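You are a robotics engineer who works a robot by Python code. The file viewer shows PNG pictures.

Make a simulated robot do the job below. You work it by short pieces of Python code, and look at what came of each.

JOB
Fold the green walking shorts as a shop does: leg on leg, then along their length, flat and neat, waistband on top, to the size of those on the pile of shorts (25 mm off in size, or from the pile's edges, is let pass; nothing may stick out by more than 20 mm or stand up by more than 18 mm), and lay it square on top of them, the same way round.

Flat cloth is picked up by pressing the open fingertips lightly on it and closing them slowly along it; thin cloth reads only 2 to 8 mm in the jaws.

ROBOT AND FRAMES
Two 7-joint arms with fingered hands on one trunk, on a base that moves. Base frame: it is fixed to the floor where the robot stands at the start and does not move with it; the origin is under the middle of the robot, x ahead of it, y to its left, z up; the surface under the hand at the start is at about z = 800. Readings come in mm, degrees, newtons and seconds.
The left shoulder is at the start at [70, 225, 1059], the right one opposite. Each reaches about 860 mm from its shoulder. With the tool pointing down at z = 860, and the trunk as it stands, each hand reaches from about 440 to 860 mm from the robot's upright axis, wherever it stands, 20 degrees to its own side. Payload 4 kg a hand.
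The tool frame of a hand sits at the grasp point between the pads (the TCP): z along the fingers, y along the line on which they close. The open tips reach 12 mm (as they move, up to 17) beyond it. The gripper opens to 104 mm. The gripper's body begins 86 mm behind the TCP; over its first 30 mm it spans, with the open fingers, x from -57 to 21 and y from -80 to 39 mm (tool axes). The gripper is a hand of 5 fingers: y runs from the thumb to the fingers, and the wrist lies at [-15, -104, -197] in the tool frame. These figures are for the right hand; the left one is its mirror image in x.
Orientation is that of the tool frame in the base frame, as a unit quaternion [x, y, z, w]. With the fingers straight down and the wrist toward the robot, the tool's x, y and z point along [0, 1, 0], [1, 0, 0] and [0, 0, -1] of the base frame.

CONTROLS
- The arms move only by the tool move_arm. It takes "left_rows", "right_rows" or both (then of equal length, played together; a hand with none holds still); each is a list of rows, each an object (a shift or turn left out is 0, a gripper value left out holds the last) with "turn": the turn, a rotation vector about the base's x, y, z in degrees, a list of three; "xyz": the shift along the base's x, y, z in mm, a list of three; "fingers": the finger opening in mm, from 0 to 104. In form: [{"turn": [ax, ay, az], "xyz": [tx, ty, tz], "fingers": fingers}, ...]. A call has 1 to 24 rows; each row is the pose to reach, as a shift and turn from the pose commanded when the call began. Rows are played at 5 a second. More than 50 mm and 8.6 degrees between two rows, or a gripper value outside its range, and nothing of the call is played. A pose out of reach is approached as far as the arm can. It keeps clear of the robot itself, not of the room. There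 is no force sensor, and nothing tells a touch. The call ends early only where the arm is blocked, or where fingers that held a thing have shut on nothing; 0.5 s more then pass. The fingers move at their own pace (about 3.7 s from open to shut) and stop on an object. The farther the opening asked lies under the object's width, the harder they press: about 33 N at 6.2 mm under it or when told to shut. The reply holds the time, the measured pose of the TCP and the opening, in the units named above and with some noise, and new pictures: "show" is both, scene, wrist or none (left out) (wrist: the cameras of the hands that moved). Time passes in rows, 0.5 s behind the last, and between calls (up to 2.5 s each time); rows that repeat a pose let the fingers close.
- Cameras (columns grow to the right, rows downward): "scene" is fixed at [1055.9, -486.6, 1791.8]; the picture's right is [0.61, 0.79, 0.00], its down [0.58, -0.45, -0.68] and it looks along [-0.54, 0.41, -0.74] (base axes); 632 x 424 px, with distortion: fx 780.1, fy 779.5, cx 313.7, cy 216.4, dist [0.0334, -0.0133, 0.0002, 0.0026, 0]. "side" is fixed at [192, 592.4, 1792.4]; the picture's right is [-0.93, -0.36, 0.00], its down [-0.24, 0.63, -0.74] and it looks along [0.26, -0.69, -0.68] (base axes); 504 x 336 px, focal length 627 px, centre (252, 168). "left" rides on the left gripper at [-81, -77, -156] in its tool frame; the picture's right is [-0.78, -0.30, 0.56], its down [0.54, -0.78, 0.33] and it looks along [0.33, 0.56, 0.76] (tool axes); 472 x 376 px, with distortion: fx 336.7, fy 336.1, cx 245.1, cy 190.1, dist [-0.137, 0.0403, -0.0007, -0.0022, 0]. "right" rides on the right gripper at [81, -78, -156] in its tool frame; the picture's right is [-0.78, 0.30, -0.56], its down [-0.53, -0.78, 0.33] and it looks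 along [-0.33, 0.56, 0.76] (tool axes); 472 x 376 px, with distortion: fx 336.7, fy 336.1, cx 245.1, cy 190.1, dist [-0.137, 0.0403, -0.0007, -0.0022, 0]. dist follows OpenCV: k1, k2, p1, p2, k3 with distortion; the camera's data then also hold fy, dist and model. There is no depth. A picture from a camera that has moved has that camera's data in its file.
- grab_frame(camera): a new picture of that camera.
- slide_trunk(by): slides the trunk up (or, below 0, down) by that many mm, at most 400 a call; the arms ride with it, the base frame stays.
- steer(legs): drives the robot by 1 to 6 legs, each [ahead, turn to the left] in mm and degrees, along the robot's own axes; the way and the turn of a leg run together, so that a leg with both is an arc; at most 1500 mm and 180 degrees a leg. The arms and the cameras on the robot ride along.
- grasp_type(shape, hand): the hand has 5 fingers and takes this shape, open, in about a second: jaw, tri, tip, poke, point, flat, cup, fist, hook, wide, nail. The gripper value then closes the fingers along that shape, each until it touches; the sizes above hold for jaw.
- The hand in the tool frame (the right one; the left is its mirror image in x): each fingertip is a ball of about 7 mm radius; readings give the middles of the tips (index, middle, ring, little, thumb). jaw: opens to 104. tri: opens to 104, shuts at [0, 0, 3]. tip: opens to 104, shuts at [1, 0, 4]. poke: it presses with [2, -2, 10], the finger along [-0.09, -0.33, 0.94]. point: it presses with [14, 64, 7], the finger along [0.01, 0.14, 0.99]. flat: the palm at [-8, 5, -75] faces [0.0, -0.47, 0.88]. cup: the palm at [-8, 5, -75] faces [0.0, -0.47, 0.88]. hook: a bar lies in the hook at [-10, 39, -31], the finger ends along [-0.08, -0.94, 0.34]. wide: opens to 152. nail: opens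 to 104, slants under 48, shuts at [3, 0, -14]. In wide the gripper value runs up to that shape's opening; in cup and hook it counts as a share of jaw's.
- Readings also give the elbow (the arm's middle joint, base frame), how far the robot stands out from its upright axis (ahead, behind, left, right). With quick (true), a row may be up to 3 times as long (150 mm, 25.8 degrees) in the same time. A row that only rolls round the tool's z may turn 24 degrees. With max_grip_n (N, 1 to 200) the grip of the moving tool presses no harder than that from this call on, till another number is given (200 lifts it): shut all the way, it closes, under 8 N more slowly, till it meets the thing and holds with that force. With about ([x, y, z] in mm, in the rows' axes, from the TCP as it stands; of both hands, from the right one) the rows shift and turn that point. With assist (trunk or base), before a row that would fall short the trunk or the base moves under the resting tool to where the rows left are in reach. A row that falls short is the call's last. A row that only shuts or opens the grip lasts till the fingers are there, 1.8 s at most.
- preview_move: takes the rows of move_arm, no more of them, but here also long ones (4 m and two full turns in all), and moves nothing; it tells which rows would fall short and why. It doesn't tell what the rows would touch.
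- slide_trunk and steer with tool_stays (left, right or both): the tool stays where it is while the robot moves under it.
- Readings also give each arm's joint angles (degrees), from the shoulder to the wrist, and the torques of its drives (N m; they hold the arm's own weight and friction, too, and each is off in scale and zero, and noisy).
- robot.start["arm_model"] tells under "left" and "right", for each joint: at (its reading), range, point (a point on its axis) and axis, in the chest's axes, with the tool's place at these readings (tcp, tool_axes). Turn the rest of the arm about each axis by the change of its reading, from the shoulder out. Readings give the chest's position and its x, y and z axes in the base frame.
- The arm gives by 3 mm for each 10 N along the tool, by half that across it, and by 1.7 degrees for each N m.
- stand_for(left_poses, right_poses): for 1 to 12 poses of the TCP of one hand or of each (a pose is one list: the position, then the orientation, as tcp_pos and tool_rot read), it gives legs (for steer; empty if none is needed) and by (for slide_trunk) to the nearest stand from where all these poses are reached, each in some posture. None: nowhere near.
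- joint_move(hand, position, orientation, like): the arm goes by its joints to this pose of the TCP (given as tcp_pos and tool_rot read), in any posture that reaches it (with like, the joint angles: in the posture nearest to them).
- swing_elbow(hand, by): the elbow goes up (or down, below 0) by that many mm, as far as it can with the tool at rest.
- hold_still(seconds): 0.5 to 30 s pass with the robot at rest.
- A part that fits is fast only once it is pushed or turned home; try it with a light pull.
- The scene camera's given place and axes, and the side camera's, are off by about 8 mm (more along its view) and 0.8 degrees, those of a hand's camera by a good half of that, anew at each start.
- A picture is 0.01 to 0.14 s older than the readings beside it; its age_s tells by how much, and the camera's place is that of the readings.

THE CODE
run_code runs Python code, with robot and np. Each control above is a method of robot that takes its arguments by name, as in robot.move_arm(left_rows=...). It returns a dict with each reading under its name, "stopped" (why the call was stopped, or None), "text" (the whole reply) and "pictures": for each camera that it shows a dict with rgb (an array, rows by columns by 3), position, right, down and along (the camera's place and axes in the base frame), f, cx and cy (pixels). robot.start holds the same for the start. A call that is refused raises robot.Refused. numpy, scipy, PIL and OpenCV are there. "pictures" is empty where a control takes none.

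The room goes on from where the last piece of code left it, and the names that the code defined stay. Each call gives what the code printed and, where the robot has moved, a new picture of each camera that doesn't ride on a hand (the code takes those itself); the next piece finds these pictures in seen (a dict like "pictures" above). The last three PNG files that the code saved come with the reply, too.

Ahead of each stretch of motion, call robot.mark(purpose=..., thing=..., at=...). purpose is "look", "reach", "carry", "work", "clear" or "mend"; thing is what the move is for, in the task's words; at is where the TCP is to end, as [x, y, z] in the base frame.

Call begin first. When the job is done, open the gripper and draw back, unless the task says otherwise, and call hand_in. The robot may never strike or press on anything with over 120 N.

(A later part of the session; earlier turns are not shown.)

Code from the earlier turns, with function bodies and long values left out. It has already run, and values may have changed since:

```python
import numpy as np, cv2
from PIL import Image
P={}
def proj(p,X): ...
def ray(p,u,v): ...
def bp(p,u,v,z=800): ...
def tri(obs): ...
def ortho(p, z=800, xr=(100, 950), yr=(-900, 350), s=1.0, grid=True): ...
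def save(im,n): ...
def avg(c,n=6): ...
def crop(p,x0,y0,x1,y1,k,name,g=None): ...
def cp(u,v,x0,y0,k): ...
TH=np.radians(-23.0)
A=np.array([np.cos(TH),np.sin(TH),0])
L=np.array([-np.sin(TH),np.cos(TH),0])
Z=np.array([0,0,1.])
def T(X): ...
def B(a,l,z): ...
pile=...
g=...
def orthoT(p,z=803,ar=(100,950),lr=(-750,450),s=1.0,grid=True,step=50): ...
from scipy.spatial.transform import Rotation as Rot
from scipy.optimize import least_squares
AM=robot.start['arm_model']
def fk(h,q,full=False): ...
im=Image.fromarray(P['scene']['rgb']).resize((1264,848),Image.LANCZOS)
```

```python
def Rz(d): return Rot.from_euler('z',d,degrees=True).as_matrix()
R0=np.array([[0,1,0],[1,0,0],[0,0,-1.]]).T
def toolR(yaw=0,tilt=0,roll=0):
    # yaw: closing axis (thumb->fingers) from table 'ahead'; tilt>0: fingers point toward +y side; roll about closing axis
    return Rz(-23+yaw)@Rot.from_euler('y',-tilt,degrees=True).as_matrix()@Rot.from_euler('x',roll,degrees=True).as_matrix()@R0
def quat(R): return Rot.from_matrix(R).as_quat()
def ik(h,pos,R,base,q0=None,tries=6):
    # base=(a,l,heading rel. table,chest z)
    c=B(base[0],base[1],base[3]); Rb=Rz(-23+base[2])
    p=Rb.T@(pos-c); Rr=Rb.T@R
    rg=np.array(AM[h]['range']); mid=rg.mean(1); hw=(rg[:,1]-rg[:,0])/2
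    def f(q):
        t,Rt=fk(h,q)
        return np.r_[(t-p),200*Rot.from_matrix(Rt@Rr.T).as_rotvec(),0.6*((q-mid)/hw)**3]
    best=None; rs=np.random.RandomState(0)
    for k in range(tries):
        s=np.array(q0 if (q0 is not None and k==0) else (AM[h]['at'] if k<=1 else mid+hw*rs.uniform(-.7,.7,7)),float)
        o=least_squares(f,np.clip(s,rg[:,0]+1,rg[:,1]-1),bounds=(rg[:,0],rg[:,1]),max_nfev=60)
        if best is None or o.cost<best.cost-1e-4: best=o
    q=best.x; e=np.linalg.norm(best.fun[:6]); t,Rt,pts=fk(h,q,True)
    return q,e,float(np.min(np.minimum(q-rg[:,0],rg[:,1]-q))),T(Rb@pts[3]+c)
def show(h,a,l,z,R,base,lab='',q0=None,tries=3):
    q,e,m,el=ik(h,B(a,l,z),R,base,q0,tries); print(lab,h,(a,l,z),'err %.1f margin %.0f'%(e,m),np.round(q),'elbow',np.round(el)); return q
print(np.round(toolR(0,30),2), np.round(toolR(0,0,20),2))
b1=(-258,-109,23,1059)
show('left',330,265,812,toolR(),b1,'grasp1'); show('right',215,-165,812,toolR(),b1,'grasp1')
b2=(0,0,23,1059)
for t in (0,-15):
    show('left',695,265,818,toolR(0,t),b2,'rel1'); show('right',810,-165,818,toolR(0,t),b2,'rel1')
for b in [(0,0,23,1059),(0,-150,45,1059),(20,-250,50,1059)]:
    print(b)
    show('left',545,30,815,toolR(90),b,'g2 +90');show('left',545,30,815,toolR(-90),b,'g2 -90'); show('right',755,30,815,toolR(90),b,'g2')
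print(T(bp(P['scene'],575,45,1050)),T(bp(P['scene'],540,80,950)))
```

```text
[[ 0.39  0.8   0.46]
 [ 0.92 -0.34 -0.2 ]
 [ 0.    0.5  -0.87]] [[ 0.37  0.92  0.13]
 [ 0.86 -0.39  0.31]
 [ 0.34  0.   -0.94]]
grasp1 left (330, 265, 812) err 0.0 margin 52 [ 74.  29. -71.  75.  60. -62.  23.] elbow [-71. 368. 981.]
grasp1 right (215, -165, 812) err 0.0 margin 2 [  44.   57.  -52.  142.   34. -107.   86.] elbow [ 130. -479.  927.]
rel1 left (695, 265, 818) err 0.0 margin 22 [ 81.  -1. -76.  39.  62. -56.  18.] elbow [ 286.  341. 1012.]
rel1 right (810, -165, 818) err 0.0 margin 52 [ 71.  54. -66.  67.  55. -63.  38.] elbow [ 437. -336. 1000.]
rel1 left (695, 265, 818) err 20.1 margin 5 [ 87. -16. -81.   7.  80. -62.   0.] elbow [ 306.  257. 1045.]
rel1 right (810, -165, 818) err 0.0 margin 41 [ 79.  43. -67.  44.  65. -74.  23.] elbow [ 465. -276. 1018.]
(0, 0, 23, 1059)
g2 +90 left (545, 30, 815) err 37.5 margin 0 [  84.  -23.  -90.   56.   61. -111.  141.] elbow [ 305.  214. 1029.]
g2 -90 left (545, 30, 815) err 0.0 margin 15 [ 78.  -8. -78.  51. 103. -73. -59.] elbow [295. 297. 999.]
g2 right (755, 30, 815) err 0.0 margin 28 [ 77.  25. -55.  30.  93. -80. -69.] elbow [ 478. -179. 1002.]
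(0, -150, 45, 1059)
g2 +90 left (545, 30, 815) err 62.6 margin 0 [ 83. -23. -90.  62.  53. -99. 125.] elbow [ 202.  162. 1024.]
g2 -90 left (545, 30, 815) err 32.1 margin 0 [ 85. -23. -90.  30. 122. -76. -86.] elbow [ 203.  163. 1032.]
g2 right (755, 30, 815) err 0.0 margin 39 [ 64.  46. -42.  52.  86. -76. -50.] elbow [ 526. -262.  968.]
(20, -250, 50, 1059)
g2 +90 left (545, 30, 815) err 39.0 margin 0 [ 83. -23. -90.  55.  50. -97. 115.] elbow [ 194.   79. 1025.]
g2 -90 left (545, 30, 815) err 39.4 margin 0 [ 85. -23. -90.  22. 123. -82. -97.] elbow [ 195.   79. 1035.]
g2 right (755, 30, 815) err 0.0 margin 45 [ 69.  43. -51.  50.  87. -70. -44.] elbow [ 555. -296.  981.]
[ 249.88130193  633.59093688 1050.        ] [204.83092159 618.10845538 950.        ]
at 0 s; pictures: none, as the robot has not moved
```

```python
import time
# chest outline
for q in [(170,151),(262,112),(137,125),(250,90),(185,190),(155,195),(213,186)]:
    r=ray(P['scene'],*q); c=P['scene']['position']
    print(q,[np.round(c+r*((x-c[0])/r[0])) for x in (-100,0,60,120)])
t0=time.time()
for b in [(0,-100,15,1059),(0,-100,15,1159),(0,-50,0,1100),(0,0,10,1100),(0,0,23,1130)]:
    print(b)
    show('left',545,30,815,toolR(90),b,'g2 +90',q0=[84,-10,-80,60,60,-100,130],tries=1)
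    show('left',545,30,815,toolR(-90),b,'g2 -90',q0=[78,-8,-78,51,103,-73,-59],tries=1)
    for ro in (0,-15): 
        show('right',750,30,815,toolR(90,0,ro),b,'g2 roll%d'%ro,q0=[77,25,-55,30,93,-80,-69],tries=1)
print(np.round([T(v) for v in toolR(90,0,-15).T],2))
for b in [(-100,-400,0,1100),(-100,-400,-20,1200),(-100,-250,-20,1200),(-100,-550,20,1200)]:
    print(b)
    for t in (0,35):
        show('left',455,-375,850,toolR(180,-t),b,'pl 180',q0=[78,-8,-78,51,103,-73,-140],tries=1)
        show('left',455,-375,850,toolR(0,t),b,'pl 0',q0=[74,29,-71,75,60,-62,23],tries=1)
        show('right',455,-585,850,toolR(0,t),b,'pl 0',q0=[71,54,-66,67,55,-63,38],tries=1)
print(time.time()-t0)
```

```text
(170, 151) [array([-100.,   17.,  662.]), array([  0., -26., 759.]), array([ 60., -53., 818.]), array([120., -79., 877.])]
(262, 112) [array([-100.,  255.,  647.]), array([  0., 191., 746.]), array([ 60., 152., 806.]), array([120., 114., 865.])]
(137, 125) [array([-100.,  -42.,  765.]), array([  0., -81., 854.]), array([  60., -104.,  908.]), array([ 120., -127.,  961.])]
(250, 90) [array([-100.,  228.,  723.]), array([  0., 166., 816.]), array([ 60., 129., 871.]), array([120.,  92., 927.])]
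(185, 190) [array([-100.,   36.,  531.]), array([  0.,  -9., 640.]), array([ 60., -37., 706.]), array([120., -64., 771.])]
(155, 195) [array([-100.,  -37.,  561.]), array([  0., -76., 667.]), array([ 60., -99., 731.]), array([ 120., -122.,  795.])]
(213, 186) [array([-100.,  107.,  500.]), array([  0.,  56., 612.]), array([ 60.,  25., 679.]), array([120.,  -6., 746.])]
(0, -100, 15, 1059)
g2 +90 left (545, 30, 815) err 0.0 margin 12 [  99.   -9. -113.   64.   87. -103.  144.] elbow [ 337.  153. 1100.]
g2 -90 left (545, 30, 815) err 0.0 margin 39 [ 75.  16. -73.  68. 103. -76. -59.] elbow [292. 289. 983.]
g2 roll0 right (750, 30, 815) err 25.7 margin 5 [ 84.  -1. -65.   7. 100. -69. -74.] elbow [ 436. -189. 1034.]
g2 roll-15 right (750, 30, 815) err 0.0 margin 25 [ 79.   5. -59.  27.  85. -63. -68.] elbow [ 444. -229. 1004.]
(0, -100, 15, 1159)
g2 +90 left (545, 30, 815) err 0.0 margin 12 [  81.   -9. -107.   58.   69. -103.  144.] elbow [ 335.  149. 1105.]
g2 -90 left (545, 30, 815) err 0.0 margin 37 [ 65.  14. -71.  62.  96. -72. -67.] elbow [ 281.  270. 1027.]
g2 roll0 right (750, 30, 815) err 36.1 margin 5 [ 76.  -1. -76.   7. 111. -59. -79.] elbow [ 429. -190. 1085.]
g2 roll-15 right (750, 30, 815) err 4.1 margin 5 [ 75.  -3. -64.   7.  96. -53. -86.] elbow [ 426. -184. 1082.]
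(0, -50, 0, 1100)
g2 +90 left (545, 30, 815) err 0.0 margin 14 [  98.    4. -119.   75.   92. -100.  158.] elbow [ 398.  178. 1136.]
g2 -90 left (545, 30, 815) err 0.0 margin 46 [ 66.  34. -68.  85.  96. -69. -48.] elbow [332. 344. 990.]
g2 roll0 right (750, 30, 815) err 59.9 margin 5 [ 81. -13. -71.   7. 104. -61. -79.] elbow [ 384. -181. 1055.]
g2 roll-15 right (750, 30, 815) err 27.7 margin 5 [ 80. -14. -69.   7. 100. -55. -86.] elbow [ 381. -176. 1052.]
(0, 0, 10, 1100)
g2 +90 left (545, 30, 815) err 0.0 margin 5 [  89.  -18. -108.   51.   81. -107.  148.] elbow [ 354.  170. 1088.]
g2 -90 left (545, 30, 815) err 0.0 margin 35 [ 70.  12. -73.  70.  95. -69. -50.] elbow [326. 338. 995.]
g2 roll0 right (750, 30, 815) err 23.9 margin 5 [ 80.   1. -58.   7.  94. -71. -82.] elbow [ 428. -143. 1056.]
g2 roll-15 right (750, 30, 815) err 0.0 margin 29 [ 73.  10. -56.  31.  85. -64. -76.] elbow [ 427. -195. 1017.]
(0, 0, 23, 1130)
g2 +90 left (545, 30, 815) err 40.0 margin 0 [  74.  -23.  -90.   54.   51. -107.  140.] elbow [ 296.  210. 1048.]
g2 -90 left (545, 30, 815) err 0.0 margin 13 [ 71. -10. -78.  47.  99. -70. -65.] elbow [ 288.  283. 1031.]
g2 roll0 right (750, 30, 815) err 0.0 margin 24 [ 71.  22. -48.  26.  88. -76. -75.] elbow [ 470. -167. 1039.]
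g2 roll-15 right (750, 30, 815) err 0.0 margin 54 [ 61.  34. -51.  56.  83. -61. -65.] elbow [ 451. -241. 1004.]
[[-0.97  0.   -0.26]
 [ 0.    1.    0.  ]
 [ 0.26 -0.   -0.97]]
(-100, -400, 0, 1100)
pl 180 left (455, -375, 850) err 0.0 margin 1 [  86.   -6.  -95.   29.  114. -114. -141.] elbow [ 295. -229. 1077.]
pl 0 left (455, -375, 850) err 0.0 margin 35 [ 85.  24. -94. 104.  48. -80.  85.] elbow [ 278.  -59. 1074.]
pl 0 right (455, -585, 850) err 0.0 margin 31 [ 76.  50. -82. 113.  47. -74.  67.] elbow [ 190. -866. 1047.]
pl 180 left (455, -375, 850) err 0.0 margin 31 [  92.   14.  -98.   83.   95.  -84. -112.] elbow [ 294. -112. 1108.]
pl 0 left (455, -375, 850) err 0.0 margin 24 [ 67.  26. -95. 116.  -7. -91.  94.] elbow [252. -51. 979.]
pl 0 right (455, -585, 850) err 0.0 margin 17 [ 36.  51. -59. 127. -11. -68.  75.] elbow [ 108. -872.  929.]
(-100, -400, -20, 1200)
pl 180 left (455, -375, 850) err 0.0 margin 17 [  76.   31.  -94.   63.  114.  -98. -129.] elbow [ 362. -165. 1130.]
pl 0 left (455, -375, 850) err 0.0 margin 28 [ 58.  50. -81. 116.  28. -83.  90.] elbow [ 309.  -54. 1083.]
pl 0 right (455, -585, 850) err 0.0 margin 42 [ 69.  19. -88.  88.  39. -62.  59.] elbow [ 137. -822. 1086.]
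pl 180 left (455, -375, 850) err 0.0 margin 36 [  76.   43.  -94.  100.   79.  -79. -102.] elbow [ 346.  -97. 1137.]
pl 0 left (455, -375, 850) err 0.0 margin 25 [ 17.  40. -56. 119. -36. -82.  84.] elbow [192. -56. 950.]
pl 0 right (455, -585, 850) err 0.0 margin 45 [ 35.  23. -66.  99. -21. -48.  68.] elbow [  22. -804.  949.]
(-100, -250, -20, 1200)
pl 180 left (455, -375, 850) err 0.0 margin 11 [  75.    2.  -86.   28.  107. -104. -132.] elbow [ 339. -182. 1115.]
pl 0 left (455, -375, 850) err 0.0 margin 28 [ 70.  24. -92.  97.  34. -87.  98.] elbow [ 356.  -53. 1096.]
pl 0 right (455, -585, 850) err 0.0 margin 57 [ 63.  34. -76.  85.  47. -55.  36.] elbow [  70. -731. 1074.]
pl 180 left (455, -375, 850) err 0.0 margin 35 [ 78.  18. -95.  78.  82. -80. -98.] elbow [ 365.  -92. 1132.]
pl 0 left (455, -375, 850) err 0.0 margin 25 [ 31.  16. -66. 100. -37. -90.  82.] elbow [229. -51. 928.]
pl 0 right (455, -585, 850) err 0.0 margin 48 [ 32.  38. -54.  96.  -8. -29.  59.] elbow [ -31. -715.  977.]
(-100, -550, 20, 1200)
pl 180 left (455, -375, 850) err 34.2 margin 1 [  77.  -22. -102.    7.  102. -107. -170.] elbow [ 210. -351. 1130.]
pl 0 left (455, -375, 850) err 0.0 margin 40 [ 62.  17. -79.  88.  34. -67.  53.] elbow [ 129. -143. 1051.]
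pl 0 right (455, -585, 850) err 0.0 margin 27 [ 57.  52. -80. 117.  28. -83.  89.] elbow [ 303. -905. 1084.]
pl 180 left (455, -375, 850) err 0.0 margin 28 [  78.    5.  -96.   66.   83.  -81. -138.] elbow [ 190. -198. 1131.]
pl 0 left (455, -375, 850) err 0.0 margin 45 [ 39.  23. -73.  99. -22. -51.  74.] elbow [  39. -139.  963.]
pl 0 right (455, -585, 850) err 0.0 margin 24 [ 21.  44. -62. 120. -33. -84.  89.] elbow [ 210. -907.  971.]
2.4716124534606934
at 0 s; pictures: none, as the robot has not moved
```

```python
for b in [(-230,-47,0,1059),(-260,-53,0,1059)]:
    print(b)
    show('left',335,265,812,toolR(),b,'grasp1',tries=2); show('right',220,-165,812,toolR(),b,'grasp1',tries=2)
    show('left',512,265,970,toolR(),b,'apex',tries=2); show('right',512,-165,1070,toolR(),b,'apex',tries=2)
for b in [(68,-16,12,1059),(40,-20,12,1059)]:
    print(b)
    show('left',512,265,970,toolR(),b,'apex',tries=2); show('right',512,-165,1070,toolR(),b,'apex',tries=2)
    show('left',695,265,818,toolR(0,-15),b,'rel1',tries=2); show('right',810,-165,818,toolR(0,-15),b,'rel1',tries=2)
    show('left',545,30,815,toolR(-90),b,'g2 -90',q0=[78,-8,-78,51,103,-73,-59],tries=1)
    show('left',545,30,815,toolR(90),b,'g2 +90',q0=[84,-10,-80,60,60,-100,130],tries=1)
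    show('right',755,30,815,toolR(90),b,'g2',q0=[77,25,-55,30,93,-80,-69],tries=1)
print(robot.stand_for(left_poses=[list(B(335,265,812))+list(quat(toolR()))],right_poses=[list(B(220,-165,812))+list(quat(toolR()))]))
```

```text
(-230, -47, 0, 1059)
grasp1 left (335, 265, 812) err 0.0 margin 36 [ 65.  65. -69. 108.  54. -65.  47.] elbow [ -15.  470. 1001.]
grasp1 right (220, -165, 812) err 0.0 margin 1 [-64. 146.  50. 132.  50. -65. 111.] elbow [  98. -444. 1173.]
apex left (512, 265, 970) err 0.0 margin 41 [ 90.  35. -67.  55.  65. -74.  17.] elbow [ 122.  351. 1069.]
apex right (512, -165, 1070) err 66.7 margin 0 [-66. 147.  82.  76.  81. -59.  48.] elbow [ 104. -435. 1173.]
(-260, -53, 0, 1059)
grasp1 left (335, 265, 812) err 0.0 margin 43 [ 61.  60. -61. 101.  54. -67.  40.] elbow [-28. 449. 981.]
grasp1 right (220, -165, 812) err 0.0 margin 0 [-65. 147.  52. 126.  52. -63. 106.] elbow [  74. -444. 1167.]
apex left (512, 265, 970) err 0.0 margin 37 [ 93.  27. -66.  39.  66. -71.   9.] elbow [ 110.  308. 1081.]
apex right (512, -165, 1070) err 86.0 margin 0 [-66. 147.  79.  74.  81. -54.  47.] elbow [  74. -441. 1173.]
(68, -16, 12, 1059)
apex left (512, 265, 970) err 0.0 margin 21 [100.  57. -80. 123.  74. -81.  55.] elbow [ 222.  519. 1097.]
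apex right (512, -165, 1070) err 0.0 margin 14 [-12. 125.  48. 130. 101. -79.  74.] elbow [ 291. -467. 1252.]
rel1 left (695, 265, 818) err 0.0 margin 41 [ 82.  26. -80.  66.  71. -74.  28.] elbow [ 361.  404. 1021.]
rel1 right (810, -165, 818) err 25.0 margin 0 [-66. 147.  38.  70. 108. -42.  42.] elbow [ 478. -332. 1160.]
g2 -90 left (545, 30, 815) err 0.0 margin 43 [ 73.  20. -75.  90.  96. -68. -38.] elbow [368. 375. 972.]
g2 +90 left (545, 30, 815) err 0.0 margin 9 [ 104.  -14. -115.   75.   99. -102.  161.] elbow [ 412.  190. 1125.]
g2 right (755, 30, 815) err 0.0 margin 40 [ 76.  17. -63.  45.  95. -75. -58.] elbow [ 506. -236.  990.]
(40, -20, 12, 1059)
apex left (512, 265, 970) err 0.0 margin 27 [102.  54. -83. 117.  74. -78.  53.] elbow [ 207.  508. 1103.]
apex right (512, -165, 1070) err 0.0 margin 19 [-17. 126.  49. 125.  99. -77.  72.] elbow [ 279. -463. 1253.]
rel1 left (695, 265, 818) err 0.0 margin 42 [ 82.  20. -78.  54.  70. -73.  22.] elbow [ 349.  373. 1020.]
rel1 right (810, -165, 818) err 43.9 margin 0 [-66. 147.  38.  68. 109. -39.  41.] elbow [ 450. -336. 1160.]
g2 -90 left (545, 30, 815) err 0.0 margin 40 [ 74.  17. -74.  83.  97. -70. -43.] elbow [347. 358. 974.]
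g2 +90 left (545, 30, 815) err 0.0 margin 9 [ 101.  -14. -114.   68.   95. -104.  155.] elbow [ 387.  183. 1111.]
g2 right (755, 30, 815) err 0.0 margin 21 [ 80.   8. -57.  23.  92. -78. -69.] elbow [ 479. -184. 1011.]
{'stopped': None, 'text': 'legs: []\nby: 200.0', 'legs': [], 'by': 200.0, 'pictures': {}}
at 0 s; pictures: scene, side
```

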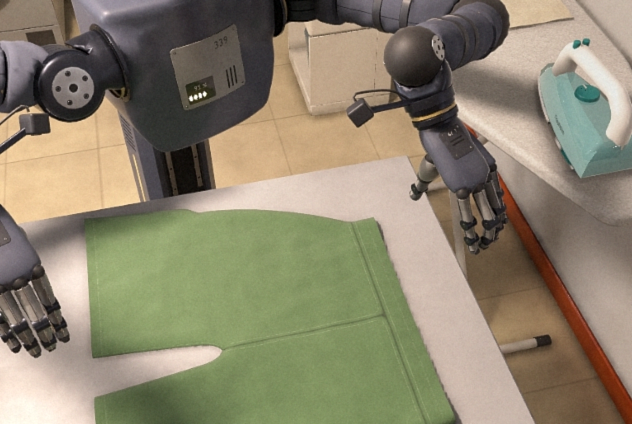

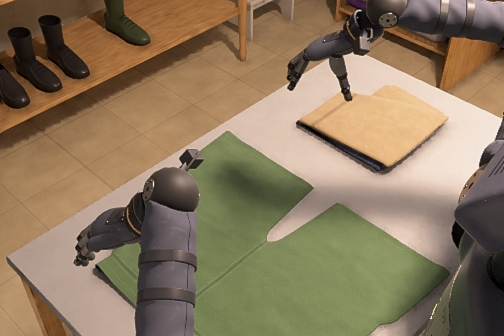

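```python
qn=[60,40,-60,110,50,-70,50]
for b in [(-245,-50,0,1059)]:
    show('right',220,-165,812,toolR(),b,'grasp1',q0=qn,tries=1); show('right',512,-165,1070,toolR(),b,'apex',q0=qn,tries=1)
b=(62,-18,12,1059)
show('right',512,-165,1070,toolR(),b,'apex',q0=qn,tries=1); show('right',810,-165,818,toolR(0,-10),b,'rel',q0=qn,tries=1)
P0=dict(P)
S={}
def upd(r,pr=True):
    S.update({k:v for k,v in r.items() if k not in('pictures','text')})
    if pr: st()
    return r
def pose(h): return np.array(S[h+'_tcp_pos'],float),Rot.from_quat(S[h+'_tool_rot']).as_matrix()
def st():
    print('t',S.get('clock'),'stopped',S.get('stopped'),'chest',np.round(T(S['chest position']),1),'hd',round(np.degrees(np.arctan2(S['chest axes'][0][1],S['chest axes'][0][0]))+23,1))
    for h in('left','right'):
        p,R=pose(h); print(' ',h,np.round(T(p),1),'y',np.round(T(R[:,1]),2),'z',np.round(T(R[:,2]),2),'gap',S[h+'_finger_gap'],'q',np.round(S[h+'_joint angles']),'tq',S[h+'_joint torques'],'elb',np.round(T(S[h+'_elbow'])))
robot.mark(purpose='reach',thing='green walking shorts, near leg',at=[float(v) for v in B(220,-165,812)])
r=upd(robot.steer(legs=[[-250,-23]]))
print(r['text'])
for c in P: P[c]=avg(c,4)
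crop(P['right'],0,0,472,376,2.5,'a.png'); crop(P['left'],0,0,472,376,2.5,'b.png')
```

```text
grasp1 right (220, -165, 812) err 0.0 margin 15 [ 84.  43. -94. 129.  44. -85.  89.] elbow [  76. -487. 1031.]
apex right (512, -165, 1070) err 0.0 margin 29 [103.   6. -66.  32.  60. -81.  24.] elbow [ 144. -288. 1143.]
apex right (512, -165, 1070) err 0.0 margin 15 [132.  62. -91. 129.  92. -98.  76.] elbow [ 361. -473. 1174.]
rel right (810, -165, 818) err 0.0 margin 42 [ 79.  37. -73.  63.  61. -73.  38.] elbow [ 480. -346. 1010.]
t 2.4 stopped None chest [-241.9  -49.5 1058.7] hd -0.2
  left [ 361.    19.1 1013.9] y [ 1. -0. -0.] z [-0.  0. -1.] gap 103.6 q [ 94.  24. -68.  91.  60. -97.  60.] tq [18.72, -0.81, 7.45, -0.52, -0.64, 0.48, 0.0] elb [ 136.  292. 1088.]
  right [ 189.8 -477.7 1053.3] y [ 1.   -0.01  0.  ] z [ 0.  0. -1.] gap 103.6 q [ 22. 117.  -5. 113. 108. -62.  20.] tq [5.16, 12.6, 6.22, -3.82, -0.26, 0.7, -0.04] elb [-213. -568. 1205.]
clock: 2.4
left_tcp_pos: [339.8, -123.5, 1013.9]
left_tool_rot: [0.834, 0.551, 0.0, -0.001]
left_finger_gap: 103.6
left_shape: jaw
left_fingertips: [[-5.9, 58.0, 2.9], [10.6, 58.4, 3.5], [27.5, 60.7, -0.1], [42.8, 56.9, -18.6], [0.0, -59.5, 2.3]]
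left_joint angles: [94.1, 24.2, -68.3, 91.4, 60.2, -96.7, 59.7]
left_joint torques: [18.72, -0.81, 7.45, -0.52, -0.64, 0.48, 0.0]
left_elbow: [239.0, 216.0, 1088.0]
right_tcp_pos: [-11.9, -513.9, 1053.3]
right_tool_rot: [0.836, 0.549, 0.0, 0.0]
right_finger_gap: 103.6
right_shape: jaw
right_fingertips: [[5.4, 57.9, 3.2], [-10.8, 59.3, 2.9], [-28.1, 59.7, 0.2], [-42.9, 57.5, -18.7], [0.1, -59.0, 2.2]]
right_joint angles: [22.5, 117.3, -5.3, 112.7, 108.5, -61.6, 20.5]
right_joint torques: [5.16, 12.6, 6.22, -3.82, -0.26, 0.7, -0.04]
right_elbow: [-418.0, -440.0, 1205.0]
trunk travel left (down, up): [-554.0, 386.0]
robot x, y, heading: [-240.9, 52.0, -23.2]
stands out: [680.0, 270.0, 420.0, 600.0]
chest position: [-242.0, 49.0, 1058.7]
chest axes: [[0.9193, -0.3936, -0.0008], [0.3936, 0.9193, -0.0001], [0.0008, -0.0003, 1.0]]
at 2 s; pictures: scene, side, a.png, b.png
```

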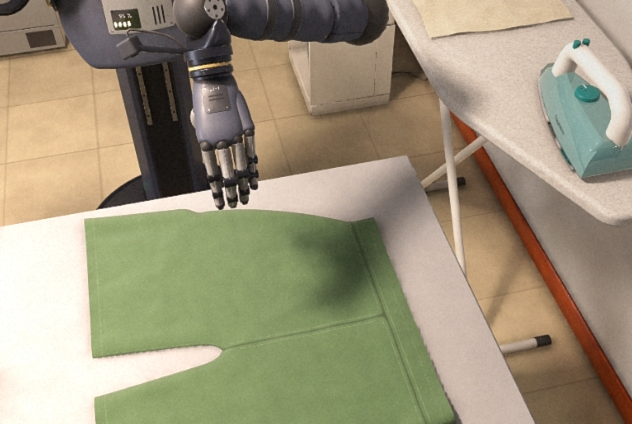

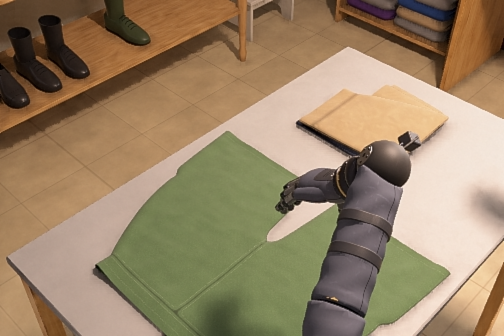

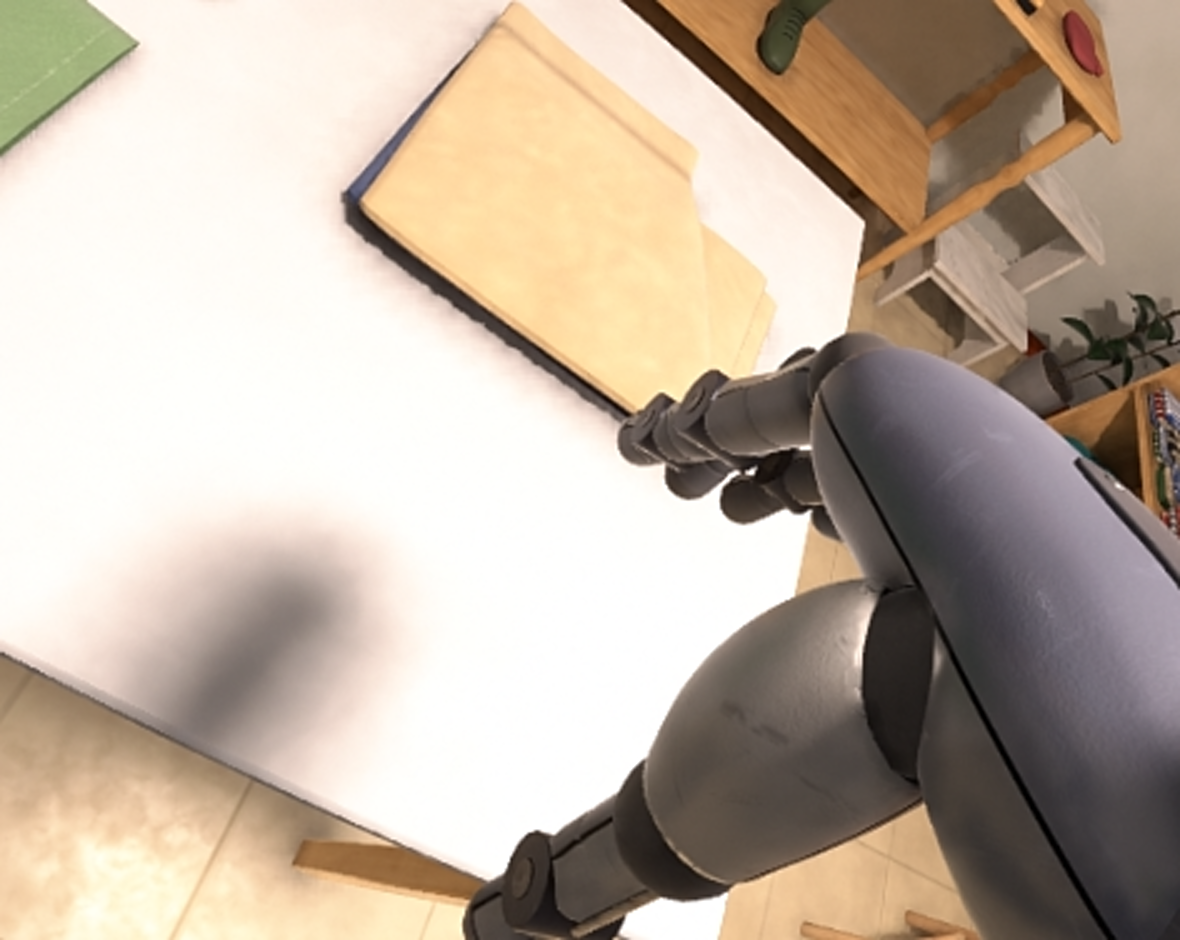

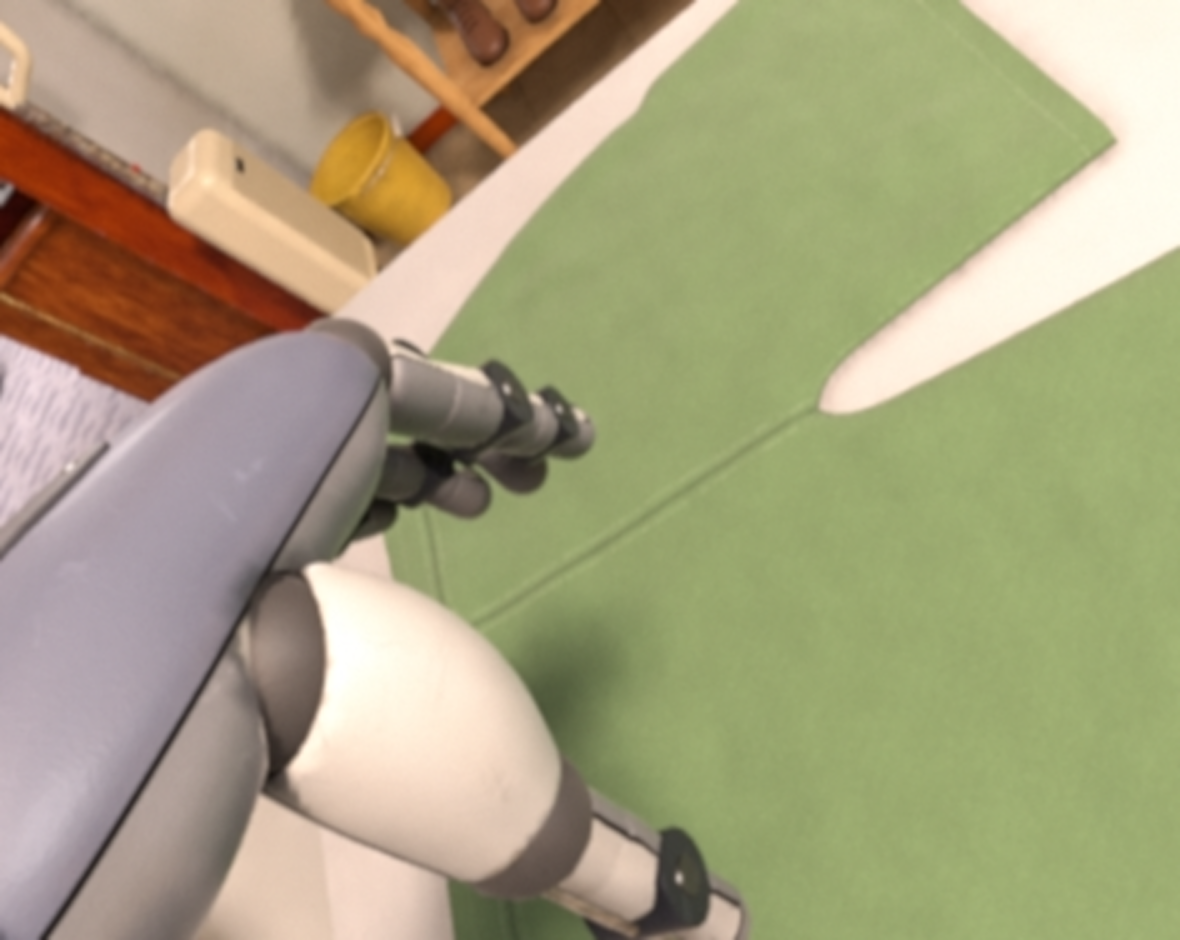

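```python
P1=dict(P); 
V={'scene':P1['scene'],'side0':P0['side'],'side':P1['side'],'left0':P0['left'],'right0':P0['right'],'left1':P1['left'],'right1':P1['right']}
def h25(u,v): return ((u+.5)/2.5-.5,(v+.5)/2.5-.5)
def h2(u,v): return ((u+.5)/2-.5,(v+.5)/2-.5)
obs=[('scene','G1',(84,218.7)),('scene','G2',(92.7,357)),('scene','G3',(222,350)),('scene','G4',(94.3,397)),('scene','G7',(373.3,217)),('scene','G8',(383.7,314.3)),('scene','T1',(407,155.5)),
('side','G1',(450,271)),('side0','G2',h2(677,405)),('side0','G3',h2(534,482)),('side0','G4',h2(627,376)),('side0','G5',h2(456,261)),('side','G6',(96,264)),('side','T2',(7,258)),('side','T3',(348,47)),('side','G8',(175,311)),
('left0','G6',h2(735,256)),('left0','G8',h2(858,595)),('left0','T2',h2(579,135)),
('right0','G5',h2(492,352)),('right0','G4',h2(203,595)),('right0','G2',h2(98,683)),
('left1','G3',h25(819,406)),('left1','G4',h25(1116,141)),
('right1','G2',h25(138,44)),('right1','T3',h25(866,222)),
('right1','Pwl',h25(515,1)),('right1','Pnl',h25(360,201)),('right1','Pwr',h25(698,150)),('right1','Ph1',h25(767,279)),('right1','Ph2',h25(778,303)),('right1','Pdn',h25(344,193)),
('side0','Pwl',cp(103,348,285,70,7)),('side0','Pnl',cp(725,675,285,70,7)),('side','Pwr',(343,89)),('side0','Ph1',cp(708,101,285,70,7)),('side0','Ph2',cp(770,104,285,70,7)),('side0','Pdn',cp(660,708,285,70,7))]
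def montage(obs,V,name,w=10,k=9,cols=7):
    tiles=[]
    for c,n,(u,v) in obs:
        M=np.array([[1/k,0,u-w],[0,1/k,v-w]])
        t=cv2.warpAffine(V[c]['rgb'],M,(2*w*k,2*w*k),flags=cv2.INTER_CUBIC|cv2.WARP_INVERSE_MAP)
        cv2.circle(t,(w*k,w*k),2,(255,0,0),-1); cv2.putText(t,f'{len(tiles)} {c} {n}',(2,12),0,0.45,(0,0,255),1); tiles.append(t)
    while len(tiles)%cols: tiles.append(np.zeros_like(tiles[0]))
    save(np.vstack([np.hstack(tiles[i:i+cols]) for i in range(0,len(tiles),cols)]),name)
montage(obs,V,'a.png')
```

```text
at 2 s; pictures: a.png
```

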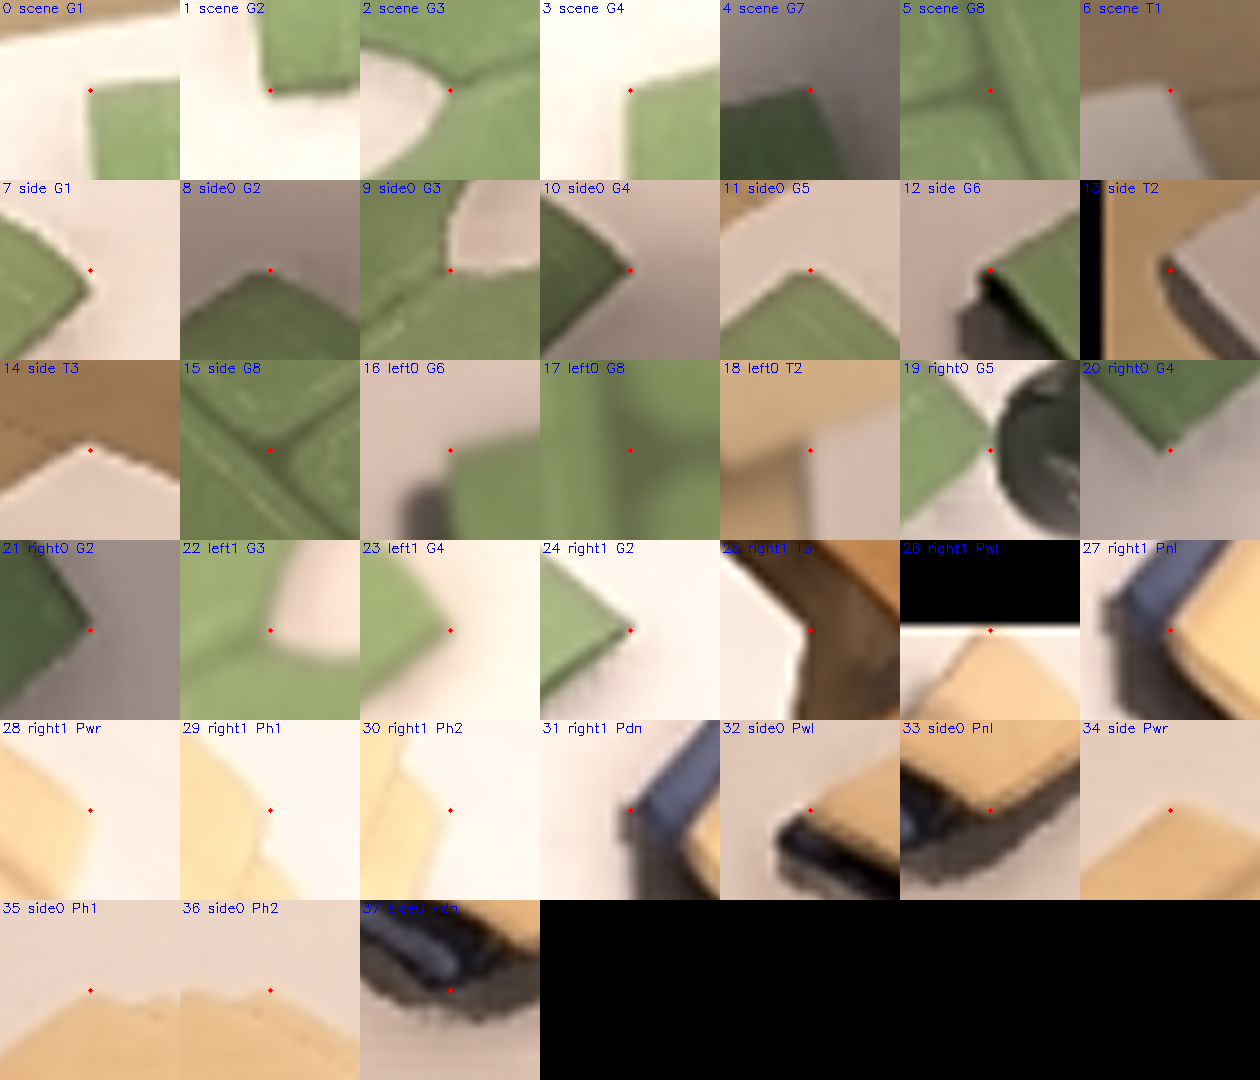

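```python
cor={0:(-1,0),1:(-5,5),2:(0,-1),3:(-1,-1),4:(1,-3),5:(-3,3),6:(-3,-9),7:(3,19),8:(-4,-2),9:(-1,3),10:(5,0),11:(-2,-4),12:(-4,-1),13:(0,-14),14:(0,-7),15:(8,12),16:(-1,-3),17:(-3,8),18:(-3,-8),19:(5,-7),20:(-6,5),21:(4,-2),22:(-3,7),23:(4,-2),24:(7,-4),25:(1,-3),26:(-3,-1),27:(-2,-3),28:(3,-2),29:(0,-3),30:(-1,-2),34:(8,-11)}
OB=[(c,n,(u+cor.get(i,(0,0))[0]/9,v+cor.get(i,(0,0))[1]/9)) for i,(c,n,(u,v)) in enumerate(obs)]
def camname(c): return ''.join(ch for ch in c if ch.isalpha())
def corr(p,d):
    Rc=np.stack([p['right'],p['down'],p['along']],1); U,_,Wt=np.linalg.svd(Rc); Rc=U@Wt
    q=dict(p); q['position']=p['position']+Rc@d[:3]
    Rn=Rc@Rot.from_rotvec(np.radians(d[3:6])).as_matrix()
    q['right'],q['down'],q['along']=Rn.T
    return q
CN=['scene','side','left','right']
def BA(OB,V,known={},pr=True):
    names=sorted({n for _,n,_ in OB if n not in known})
    X0=[]
    for n in names:
        c,_,uv=[o for o in OB if o[1]==n][0]; X0.append(bp(V[c],*uv,825 if n[0]=='P' else 802))
    sig={'scene':[6,6,10,.6,.6,.6],'side':[6,6,10,.6,.6,.6],'left':[3,3,5,.35,.35,.35],'right':[3,3,5,.35,.35,.35]}
    def f(x):
        D={c:x[6*i:6*i+6] for i,c in enumerate(CN)}; zt=x[24]; X=dict(zip(names,x[25:].reshape(-1,3))); X.update(known)
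        cams={c:corr(V[c],D[camname(c)]) for c in {o[0] for o in OB}}
        r=[(proj(cams[c],X[n])-uv)/(1.2 if n[0] in'PF' else 0.6) for c,n,uv in OB]
        r+=[D[c]/sig[c] for c in CN]
        r.append([(X[n][2]-zt-(0 if n[0]=='T' else 3))/(0.5 if n[0]=='T' else (3 if n in('G6','G7','G8') else 1)) for n in names if n[0] in 'TG'])
        r.append([(zt-800)/15])
        return np.concatenate(r)
    o=least_squares(f,np.r_[np.zeros(24),800,np.ravel(X0)],loss='soft_l1')
    x=o.x; D={c:x[6*i:6*i+6] for i,c in enumerate(CN)}; X=dict(zip(names,x[25:].reshape(-1,3)))
    cov=np.linalg.inv(o.jac.T@o.jac)
    if pr:
        print('table z %.1f +- %.1f'%(x[24],cov[24,24]**.5),'cost',round(o.cost,1))
        for c in CN: print(c,np.round(D[c],2))
        for n in names: print(n,np.round(T(X[n]),1))
        print([(OB[i][0],OB[i][1],np.round(o.fun[2*i:2*i+2],1)) for i in range(len(OB)) if np.abs(o.fun[2*i:2*i+2]).max()>1.5])
    return D,X,x[24]
D,XP,zt=BA(OB,V)
def C(p,c): return corr(p,D[c])
def tips(h):
    p,R=pose(h); return p+np.array(S[h+'_fingertips'])@R.T
ob2=[]
for c,cc,h in [('left1','left','left'),('right1','right','right'),('scene','scene','left'),('side','side','left')]:
    for i,t in enumerate(tips(h)): ob2.append((c,f'{h[0]}{i}',tuple(proj(C(V[c],cc),t))))
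montage(ob2,V,'a.png',w=18,k=6,cols=5)
```

```text
table z 801.8 +- 3.8 cost 10.8
scene [ 0.1  -0.81 -0.58 -0.13 -0.7  -0.06]
side [ 1.03  1.76 -2.32  0.15  0.23  0.08]
left [ 0.43  0.73  1.63 -0.1  -0.05  0.02]
right [ 0.95 -1.02  0.   -0.07  0.15  0.56]
G1 [ 193.8 -207.1  805.3]
G2 [ 477.4 -209.1  804.6]
G3 [512.4 -20.5 804.4]
G4 [ 543.6 -209.6  804.4]
G5 [ 827.3 -212.3  805.3]
G6 [712.  266.8 812.2]
G7 [312.7 274.4 804.8]
G8 [513.2 228.6 807.6]
Pdn [ 466.1 -349.3  811.6]
Ph1 [ 651.3 -640.3  818. ]
Ph2 [ 632.9 -654.7  819.4]
Pnl [ 451.7 -360.3  829.7]
Pwl [ 715.3 -356.7  823.2]
Pwr [ 716.9 -540.3  825.2]
T1 [176.7 380.2 801.8]
T2 [865.9 374.4 801.7]
T3 [ 858.  -747.9  801.8]
[('side0', 'G5', array([-1. ,  2.7]))]
at 2 s; pictures: a.png
```

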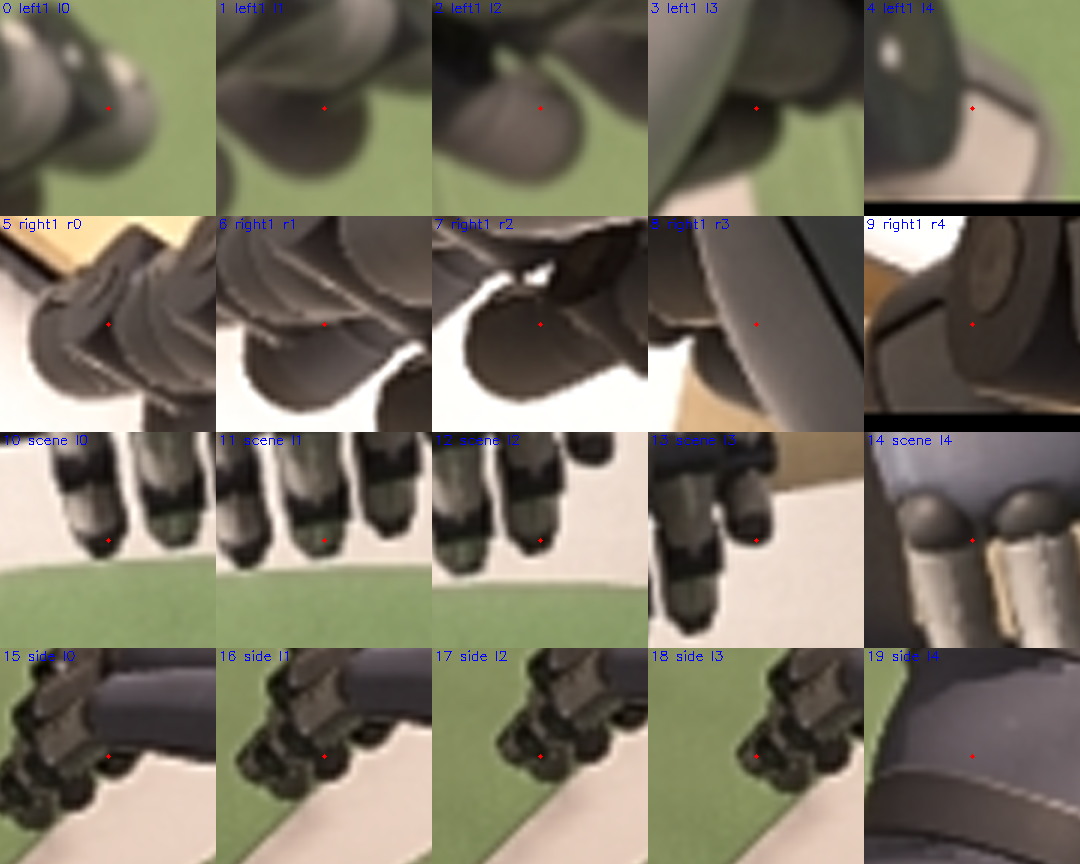

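```python
off={0:(-8,12),1:(-14,12),2:(-13,19),5:(-21,18),6:(-22,31),7:(-17,22),10:(-4,-6),11:(-6,-7),12:(-8,-11)}
KN={}
for h in('left','right'):
    for i,t in enumerate(tips(h)): KN[f'F{h[0]}{i}']=t
OB2=OB+[(ob2[i][0],'F'+ob2[i][1],(ob2[i][2][0]+o[0]/6,ob2[i][2][1]+o[1]/6)) for i,o in off.items()]
D,XP,zt=BA(OB2,V,KN)
CMD={h:pose(h) for h in('left','right')}
def rows_from(h,way):
    p0,R0_=CMD[h]; out=[]
    for p,R,g in way:
        row={'xyz':[float(v) for v in p-p0],'turn':[float(v) for v in np.degrees(Rot.from_matrix(R@R0_.T).as_rotvec())]}
        if g is not None: row['fingers']=float(g)
        out.append(row)
    return out
def ease(n):
    t=np.arange(1,n+1)/n
    return 0.5*t+0.5*(1-np.cos(np.pi*t))/2
def line(h,p,R=None,g=None,n=8,via=None,g0=None,start=None):
    p0,Ra=CMD[h] if start is None else start; R=Ra if R is None else R
    rv=Rot.from_matrix(R@Ra.T).as_rotvec(); out=[]
    for s in ease(n):
        q=p0+(p-p0)*s if via is None else (1-s)**2*p0+2*s*(1-s)*via+s*s*p
        out.append((q,Rot.from_rotvec(rv*s).as_matrix()@Ra,g if g0 is None else g0+(g-g0)*s))
    return out
def play(left=None,right=None,prev=False,pr=True,**kw):
    a={}
    for h,w in(('left',left),('right',right)):
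        if w: a[h+'_rows']=rows_from(h,w)
    if prev:
        r=robot.preview_move(**a); print(r['text']); return r
    r=robot.move_arm(**a,**kw); upd(r,pr)
    for h,w in(('left',left),('right',right)):
        if w: CMD[h]=(w[-1][0],w[-1][1]) if not r['stopped'] else pose(h)
    if r['stopped']: print(r['text'])
    return r
wl=line('left',B(344,248,845),toolR(0,2),55,11,via=B(350,220,950))
wr=line('right',B(226,-180,845),toolR(0,2),55,11,via=B(215,-220,960))
play(wl,wr,prev=True)
```

```text
table z 801.3 +- 1.9 cost 13.8
scene [ 2.1  -0.75 -3.36 -0.25 -0.74  0.04]
side [ 0.06  1.76 -2.31  0.19  0.18  0.06]
left [ 1.78 -0.44  4.13  0.02 -0.17 -0.1 ]
right [ 3.31 -3.84  0.61 -0.18  0.12  0.4 ]
G1 [ 196.3 -207.3  804.7]
G2 [ 480.  -209.5  804.2]
G3 [515.1 -21.  803.7]
G4 [ 546.4 -210.   803.9]
G5 [ 831.2 -212.3  804.8]
G6 [714.7 267.3 811.6]
G7 [316.4 274.7 804.3]
G8 [516.3 228.9 806.5]
Pdn [ 469.3 -349.9  811.1]
Ph1 [ 655.1 -641.4  817.7]
Ph2 [ 636.7 -655.9  819.1]
Pnl [ 454.9 -360.9  829.2]
Pwl [ 718.7 -357.1  822.6]
Pwr [ 720.5 -541.   824.8]
T1 [180.9 380.4 801.3]
T2 [868.7 375.1 801.2]
T3 [ 862.3 -749.   801.2]
[('side0', 'G3', array([ 1.6, -1.1])), ('side0', 'G5', array([-1.2,  2.7]))]
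every row is in reach
left fingertips at the last pose, as now bent (base frame): [[464.0, 66.0, 845.0], [472.0, 81.0, 844.0], [479.0, 96.0, 848.0], [481.0, 112.0, 867.0], [359.0, 117.0, 841.0]]
right fingertips at the last pose, as now bent (base frame): [[193.0, -271.0, 844.0], [187.0, -287.0, 843.0], [180.0, -302.0, 847.0], [172.0, -315.0, 866.0], [83.0, -231.0, 841.0]]
at 2 s; pictures: scene, side
```

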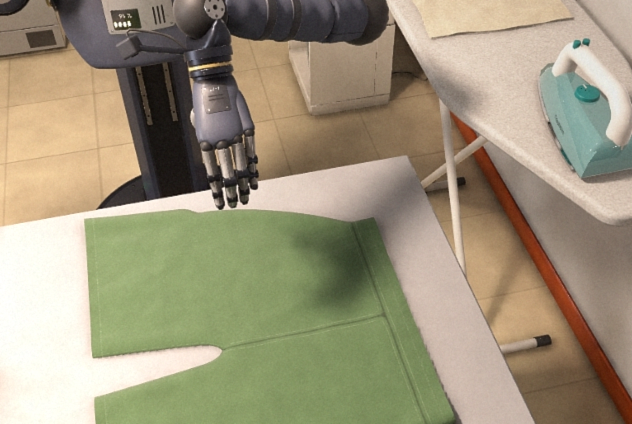

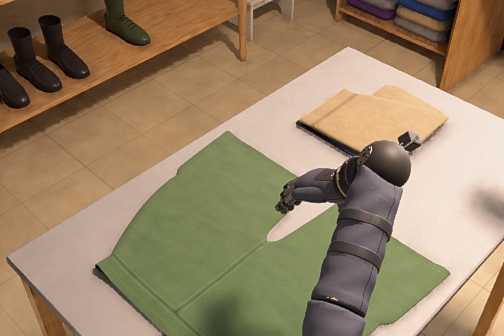

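```python
ims=[]
for z in (850,920,990):
    a=orthoT(C(V['scene'],'scene'),z,(-250,650),(350,750),1,True,100); b=orthoT(C(V['left0'],'left'),z,(-250,650),(350,750),1,False)
    m=(b.sum(2,keepdims=True)>0)
    ims.append(np.where(m,(a*0.5+b*0.5),a).astype(np.uint8))
save(np.hstack(ims),'a.png')
```

```text
at 2 s; pictures: a.png
```

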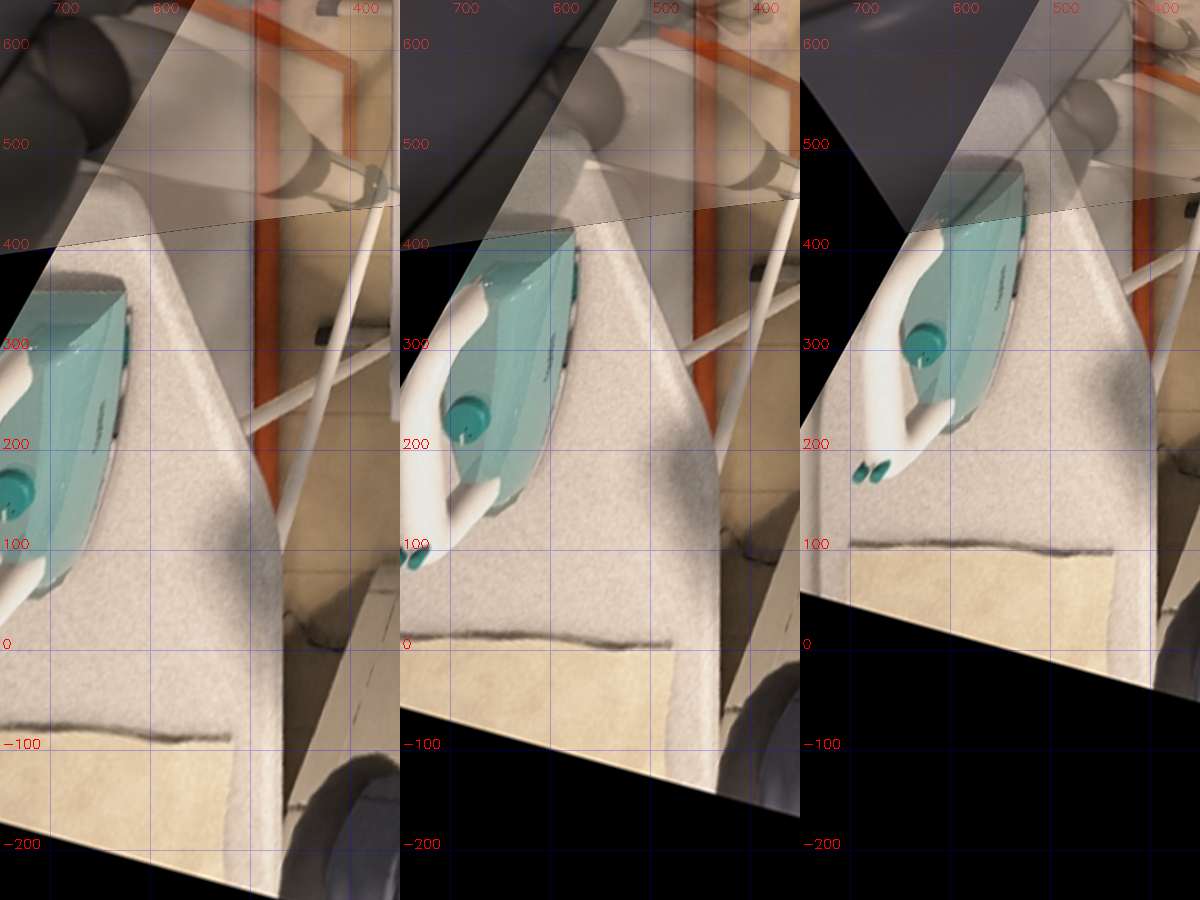

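```python
robot.mark(purpose='reach',thing='green walking shorts, near leg at waist and hem',at=[float(v) for v in B(227,-180,818)])
wl=line('left',B(346,248,840),toolR(0,2),55,11,via=B(350,225,950))
wr=line('right',B(227,-180,840),toolR(0,2),55,11,via=B(215,-215,960))
r=play(wl,wr)
print(S['left_fingertips'],S['right_fingertips'])
def look(cs=('left','right'),k=2.5,n=3):
    for c in P: P[c]=avg(c,n)
    for c,nm in zip(cs,'abc'): crop(P[c],0,0,P[c]['rgb'].shape[1],P[c]['rgb'].shape[0],k,nm+'.png')
look()
```

```text
t 5.2 stopped None chest [-242.6  -49.5 1058.6] hd -0.2
  left [345.2 248.  840.1] y [ 1.   -0.    0.04] z [ 0.04  0.   -1.  ] gap 54.8 q [ 70.  62. -69. 106.  54. -67.  47.] tq [14.75, 2.41, 8.39, 0.37, -0.47, 0.62, -0.03] elb [  -7.  457. 1007.]
  right [ 226.5 -180.   840.6] y [ 1.   -0.    0.03] z [ 0.03 -0.   -1.  ] gap 54.8 q [-55. 146.  46. 131.  53. -60. 109.] tq [13.19, 1.62, 4.66, -0.98, -0.69, -0.21, -0.07] elb [  66. -447. 1209.]
[[-6.2, 33.8, 4.2], [10.8, 34.7, 3.7], [26.9, 34.8, 0.4], [41.6, 37.5, -12.1], [0.3, -35.5, 3.1]] [[6.1, 33.8, 3.8], [-10.9, 34.9, 3.9], [-27.4, 34.6, 0.3], [-41.7, 36.9, -12.3], [-0.1, -35.6, 3.5]]
at 5 s; pictures: scene, side, a.png, b.png
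```

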